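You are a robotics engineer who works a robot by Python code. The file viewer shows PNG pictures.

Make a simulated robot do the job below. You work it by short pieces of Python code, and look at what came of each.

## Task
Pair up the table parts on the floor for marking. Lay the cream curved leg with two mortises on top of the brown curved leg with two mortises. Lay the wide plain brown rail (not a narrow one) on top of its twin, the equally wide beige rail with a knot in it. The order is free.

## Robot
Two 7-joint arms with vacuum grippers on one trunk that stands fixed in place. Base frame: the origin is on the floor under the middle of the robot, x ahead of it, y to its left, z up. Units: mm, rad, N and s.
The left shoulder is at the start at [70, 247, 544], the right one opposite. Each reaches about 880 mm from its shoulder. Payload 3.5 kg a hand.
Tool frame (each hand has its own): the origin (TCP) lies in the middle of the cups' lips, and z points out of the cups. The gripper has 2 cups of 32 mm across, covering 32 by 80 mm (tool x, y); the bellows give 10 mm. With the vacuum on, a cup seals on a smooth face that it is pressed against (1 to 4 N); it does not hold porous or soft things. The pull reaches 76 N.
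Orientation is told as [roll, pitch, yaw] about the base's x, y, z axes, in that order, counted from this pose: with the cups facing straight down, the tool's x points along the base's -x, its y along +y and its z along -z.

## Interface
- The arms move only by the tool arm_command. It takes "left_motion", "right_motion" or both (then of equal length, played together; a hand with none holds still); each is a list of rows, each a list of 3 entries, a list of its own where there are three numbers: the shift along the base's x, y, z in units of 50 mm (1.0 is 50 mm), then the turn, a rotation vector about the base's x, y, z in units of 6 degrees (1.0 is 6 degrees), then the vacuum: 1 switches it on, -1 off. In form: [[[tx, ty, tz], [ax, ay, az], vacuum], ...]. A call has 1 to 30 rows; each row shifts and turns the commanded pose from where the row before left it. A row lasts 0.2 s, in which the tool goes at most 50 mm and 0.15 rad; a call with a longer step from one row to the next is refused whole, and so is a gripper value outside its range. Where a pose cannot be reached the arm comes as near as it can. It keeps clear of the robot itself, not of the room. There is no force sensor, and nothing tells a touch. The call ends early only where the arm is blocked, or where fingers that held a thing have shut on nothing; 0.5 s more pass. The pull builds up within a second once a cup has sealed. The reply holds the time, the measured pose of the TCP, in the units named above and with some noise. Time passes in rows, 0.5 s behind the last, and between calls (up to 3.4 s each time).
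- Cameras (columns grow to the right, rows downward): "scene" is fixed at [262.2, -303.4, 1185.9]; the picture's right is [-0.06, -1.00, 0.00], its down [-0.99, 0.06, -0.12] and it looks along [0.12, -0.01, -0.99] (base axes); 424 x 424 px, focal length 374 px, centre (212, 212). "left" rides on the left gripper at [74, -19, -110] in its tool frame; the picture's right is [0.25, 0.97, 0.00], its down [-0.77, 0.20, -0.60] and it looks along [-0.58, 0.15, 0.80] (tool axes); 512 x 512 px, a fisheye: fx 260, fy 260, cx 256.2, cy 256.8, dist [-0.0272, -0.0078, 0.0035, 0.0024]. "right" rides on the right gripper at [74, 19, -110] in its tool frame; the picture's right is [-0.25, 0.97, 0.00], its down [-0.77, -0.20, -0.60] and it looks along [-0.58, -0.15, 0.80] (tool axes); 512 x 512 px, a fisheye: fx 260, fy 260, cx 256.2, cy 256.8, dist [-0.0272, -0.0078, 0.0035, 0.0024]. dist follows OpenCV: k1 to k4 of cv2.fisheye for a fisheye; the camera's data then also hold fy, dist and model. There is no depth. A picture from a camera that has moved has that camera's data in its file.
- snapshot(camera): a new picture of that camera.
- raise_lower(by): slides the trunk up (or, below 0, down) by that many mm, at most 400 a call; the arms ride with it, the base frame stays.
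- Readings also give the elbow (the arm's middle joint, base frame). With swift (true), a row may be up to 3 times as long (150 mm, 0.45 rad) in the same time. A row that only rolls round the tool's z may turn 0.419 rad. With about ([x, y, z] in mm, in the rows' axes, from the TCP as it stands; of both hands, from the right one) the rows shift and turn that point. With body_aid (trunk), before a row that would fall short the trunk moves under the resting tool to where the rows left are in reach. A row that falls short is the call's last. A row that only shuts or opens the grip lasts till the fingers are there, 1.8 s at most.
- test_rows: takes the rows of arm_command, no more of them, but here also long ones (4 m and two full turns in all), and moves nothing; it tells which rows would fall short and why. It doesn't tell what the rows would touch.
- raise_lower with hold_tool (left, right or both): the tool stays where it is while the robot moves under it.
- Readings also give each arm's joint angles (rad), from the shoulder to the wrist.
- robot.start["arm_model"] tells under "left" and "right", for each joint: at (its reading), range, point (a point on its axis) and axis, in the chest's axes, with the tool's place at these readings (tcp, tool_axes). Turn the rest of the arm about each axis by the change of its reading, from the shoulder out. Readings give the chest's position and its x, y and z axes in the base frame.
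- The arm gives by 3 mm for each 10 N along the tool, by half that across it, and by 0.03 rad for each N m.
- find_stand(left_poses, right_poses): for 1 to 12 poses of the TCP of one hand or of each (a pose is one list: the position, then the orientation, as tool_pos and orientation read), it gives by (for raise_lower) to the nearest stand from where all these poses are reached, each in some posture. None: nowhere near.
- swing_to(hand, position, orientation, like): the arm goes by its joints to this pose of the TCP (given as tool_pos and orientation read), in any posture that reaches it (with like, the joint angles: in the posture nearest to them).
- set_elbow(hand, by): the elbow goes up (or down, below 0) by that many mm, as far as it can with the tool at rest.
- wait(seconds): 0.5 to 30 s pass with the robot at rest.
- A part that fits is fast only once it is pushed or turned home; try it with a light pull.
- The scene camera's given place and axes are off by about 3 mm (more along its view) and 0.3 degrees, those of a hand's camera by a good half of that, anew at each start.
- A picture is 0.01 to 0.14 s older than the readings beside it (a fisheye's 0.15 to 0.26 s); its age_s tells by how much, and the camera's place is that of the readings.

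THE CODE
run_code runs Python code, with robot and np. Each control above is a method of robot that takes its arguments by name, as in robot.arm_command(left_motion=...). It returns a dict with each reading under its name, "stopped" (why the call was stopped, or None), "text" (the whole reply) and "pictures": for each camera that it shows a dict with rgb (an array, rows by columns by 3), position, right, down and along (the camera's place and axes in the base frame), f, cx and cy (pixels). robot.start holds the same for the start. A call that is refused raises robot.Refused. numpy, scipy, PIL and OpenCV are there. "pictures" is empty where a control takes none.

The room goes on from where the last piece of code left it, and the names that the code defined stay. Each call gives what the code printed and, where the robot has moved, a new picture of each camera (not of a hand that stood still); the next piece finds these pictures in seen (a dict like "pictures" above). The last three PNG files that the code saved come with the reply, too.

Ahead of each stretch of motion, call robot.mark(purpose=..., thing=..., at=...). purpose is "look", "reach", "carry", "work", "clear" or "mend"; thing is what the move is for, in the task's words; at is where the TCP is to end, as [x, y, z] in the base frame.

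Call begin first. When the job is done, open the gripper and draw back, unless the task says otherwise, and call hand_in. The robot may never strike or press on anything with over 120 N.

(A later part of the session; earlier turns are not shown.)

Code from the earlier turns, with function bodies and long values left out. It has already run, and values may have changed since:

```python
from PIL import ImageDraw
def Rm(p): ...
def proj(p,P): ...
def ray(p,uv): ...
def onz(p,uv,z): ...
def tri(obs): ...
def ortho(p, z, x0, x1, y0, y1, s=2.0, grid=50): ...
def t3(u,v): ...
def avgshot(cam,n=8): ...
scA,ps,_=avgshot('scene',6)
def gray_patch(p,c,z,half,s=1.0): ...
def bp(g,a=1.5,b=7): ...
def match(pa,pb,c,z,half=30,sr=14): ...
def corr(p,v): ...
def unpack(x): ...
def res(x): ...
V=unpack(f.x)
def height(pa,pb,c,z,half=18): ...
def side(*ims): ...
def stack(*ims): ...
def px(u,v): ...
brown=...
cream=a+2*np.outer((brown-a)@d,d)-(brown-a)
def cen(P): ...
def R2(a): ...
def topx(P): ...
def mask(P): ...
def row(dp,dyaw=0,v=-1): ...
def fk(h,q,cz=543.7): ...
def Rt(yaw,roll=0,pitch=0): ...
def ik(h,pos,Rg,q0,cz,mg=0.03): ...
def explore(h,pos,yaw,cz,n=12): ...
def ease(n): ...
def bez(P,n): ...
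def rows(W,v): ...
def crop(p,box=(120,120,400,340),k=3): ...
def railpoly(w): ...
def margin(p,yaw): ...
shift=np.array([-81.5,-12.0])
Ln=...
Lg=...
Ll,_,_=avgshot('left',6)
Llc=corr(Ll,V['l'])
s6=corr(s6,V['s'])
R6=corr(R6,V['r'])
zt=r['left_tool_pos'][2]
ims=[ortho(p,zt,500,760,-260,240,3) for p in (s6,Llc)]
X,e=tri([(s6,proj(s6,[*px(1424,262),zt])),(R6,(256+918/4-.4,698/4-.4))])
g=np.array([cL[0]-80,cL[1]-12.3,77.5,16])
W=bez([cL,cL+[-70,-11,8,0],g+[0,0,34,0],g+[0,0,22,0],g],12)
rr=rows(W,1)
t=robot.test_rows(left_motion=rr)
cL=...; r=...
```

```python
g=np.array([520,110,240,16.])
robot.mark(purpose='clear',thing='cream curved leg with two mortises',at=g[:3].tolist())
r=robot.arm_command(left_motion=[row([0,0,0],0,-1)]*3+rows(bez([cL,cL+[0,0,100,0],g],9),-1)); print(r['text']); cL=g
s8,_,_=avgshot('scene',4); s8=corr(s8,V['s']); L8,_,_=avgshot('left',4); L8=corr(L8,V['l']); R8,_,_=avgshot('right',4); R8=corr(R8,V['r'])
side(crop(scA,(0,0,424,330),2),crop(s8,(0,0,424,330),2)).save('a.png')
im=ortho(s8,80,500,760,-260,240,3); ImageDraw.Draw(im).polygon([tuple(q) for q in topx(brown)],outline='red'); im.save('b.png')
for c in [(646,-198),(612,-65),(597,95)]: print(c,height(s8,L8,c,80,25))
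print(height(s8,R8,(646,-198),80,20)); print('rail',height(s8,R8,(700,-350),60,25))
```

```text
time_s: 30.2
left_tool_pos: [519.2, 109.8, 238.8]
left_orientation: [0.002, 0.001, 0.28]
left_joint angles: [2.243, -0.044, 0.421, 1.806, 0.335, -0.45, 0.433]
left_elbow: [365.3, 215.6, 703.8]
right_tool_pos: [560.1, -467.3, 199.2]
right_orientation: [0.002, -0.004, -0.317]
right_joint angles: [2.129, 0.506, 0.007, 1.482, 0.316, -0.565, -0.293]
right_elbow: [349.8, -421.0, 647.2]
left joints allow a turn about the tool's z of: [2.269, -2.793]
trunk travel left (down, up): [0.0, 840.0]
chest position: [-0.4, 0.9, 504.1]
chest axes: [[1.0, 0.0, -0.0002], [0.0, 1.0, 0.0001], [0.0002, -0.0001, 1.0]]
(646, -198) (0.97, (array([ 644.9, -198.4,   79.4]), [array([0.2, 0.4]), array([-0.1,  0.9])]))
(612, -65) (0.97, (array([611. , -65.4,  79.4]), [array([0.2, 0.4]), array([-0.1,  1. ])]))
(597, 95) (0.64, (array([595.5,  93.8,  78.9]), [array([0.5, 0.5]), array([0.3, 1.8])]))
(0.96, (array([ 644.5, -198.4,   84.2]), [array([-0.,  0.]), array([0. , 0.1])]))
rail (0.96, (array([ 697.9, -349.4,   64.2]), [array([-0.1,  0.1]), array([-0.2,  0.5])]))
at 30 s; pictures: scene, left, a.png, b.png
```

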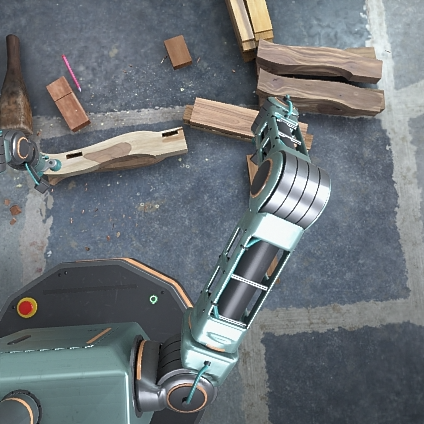

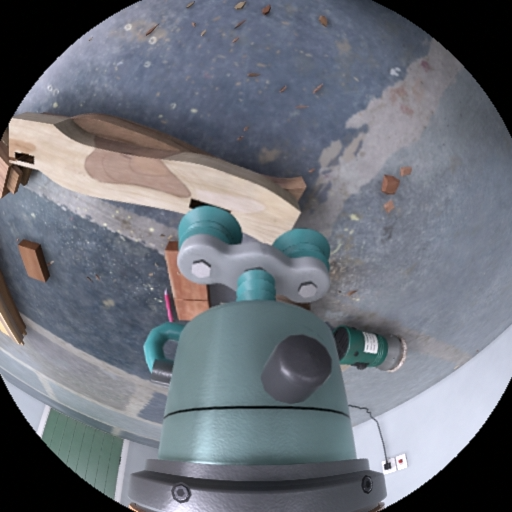

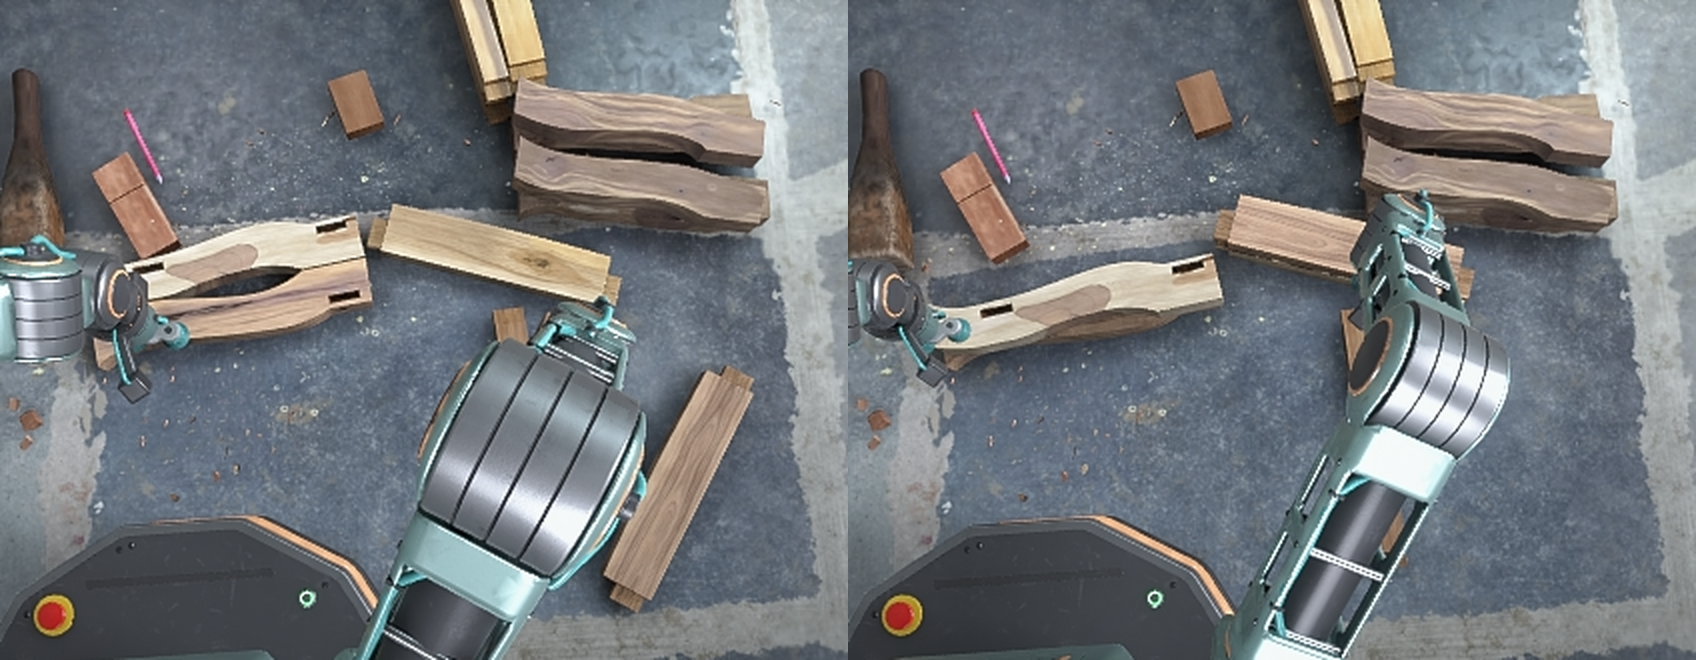

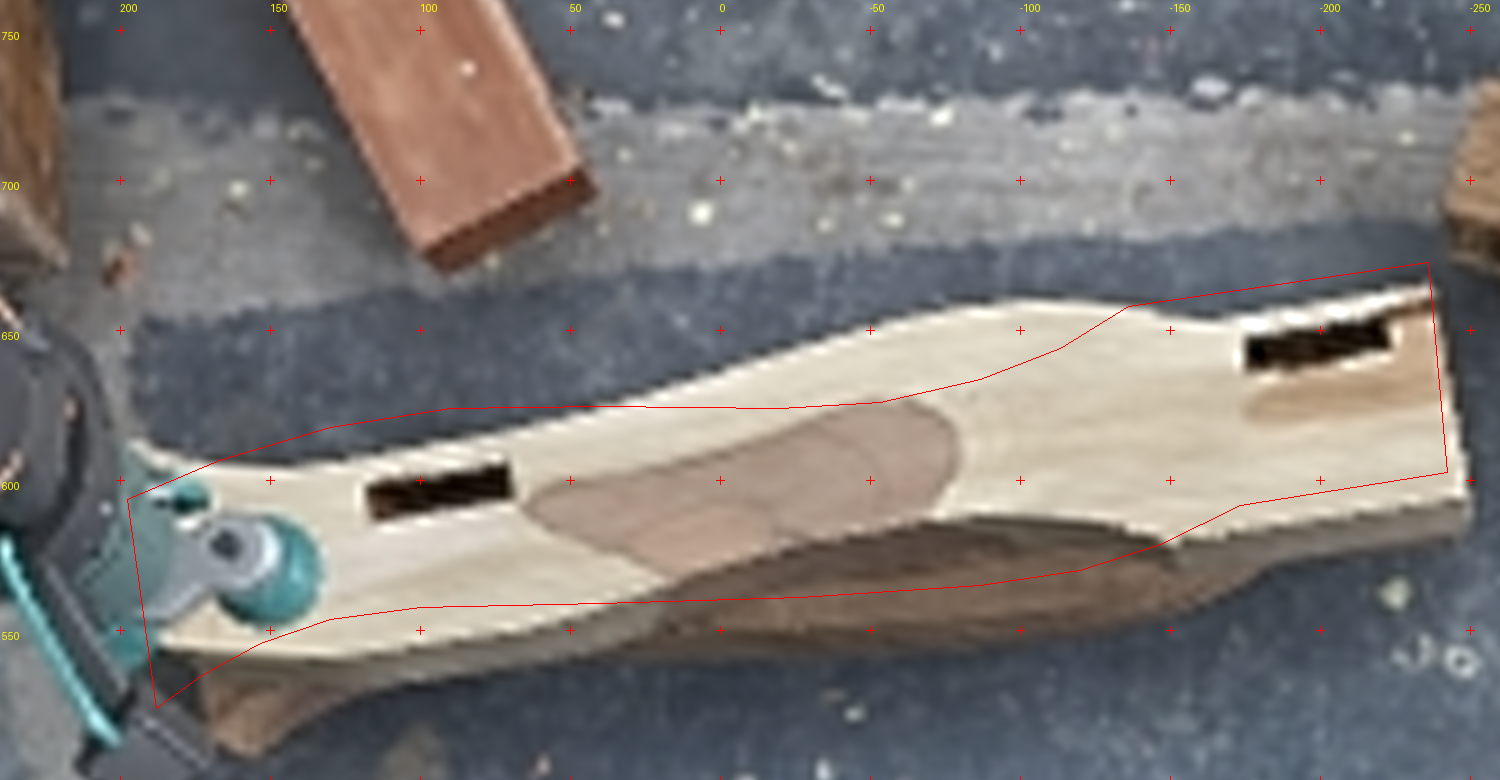

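Request:
hand_in()

```text
Handed in.
```

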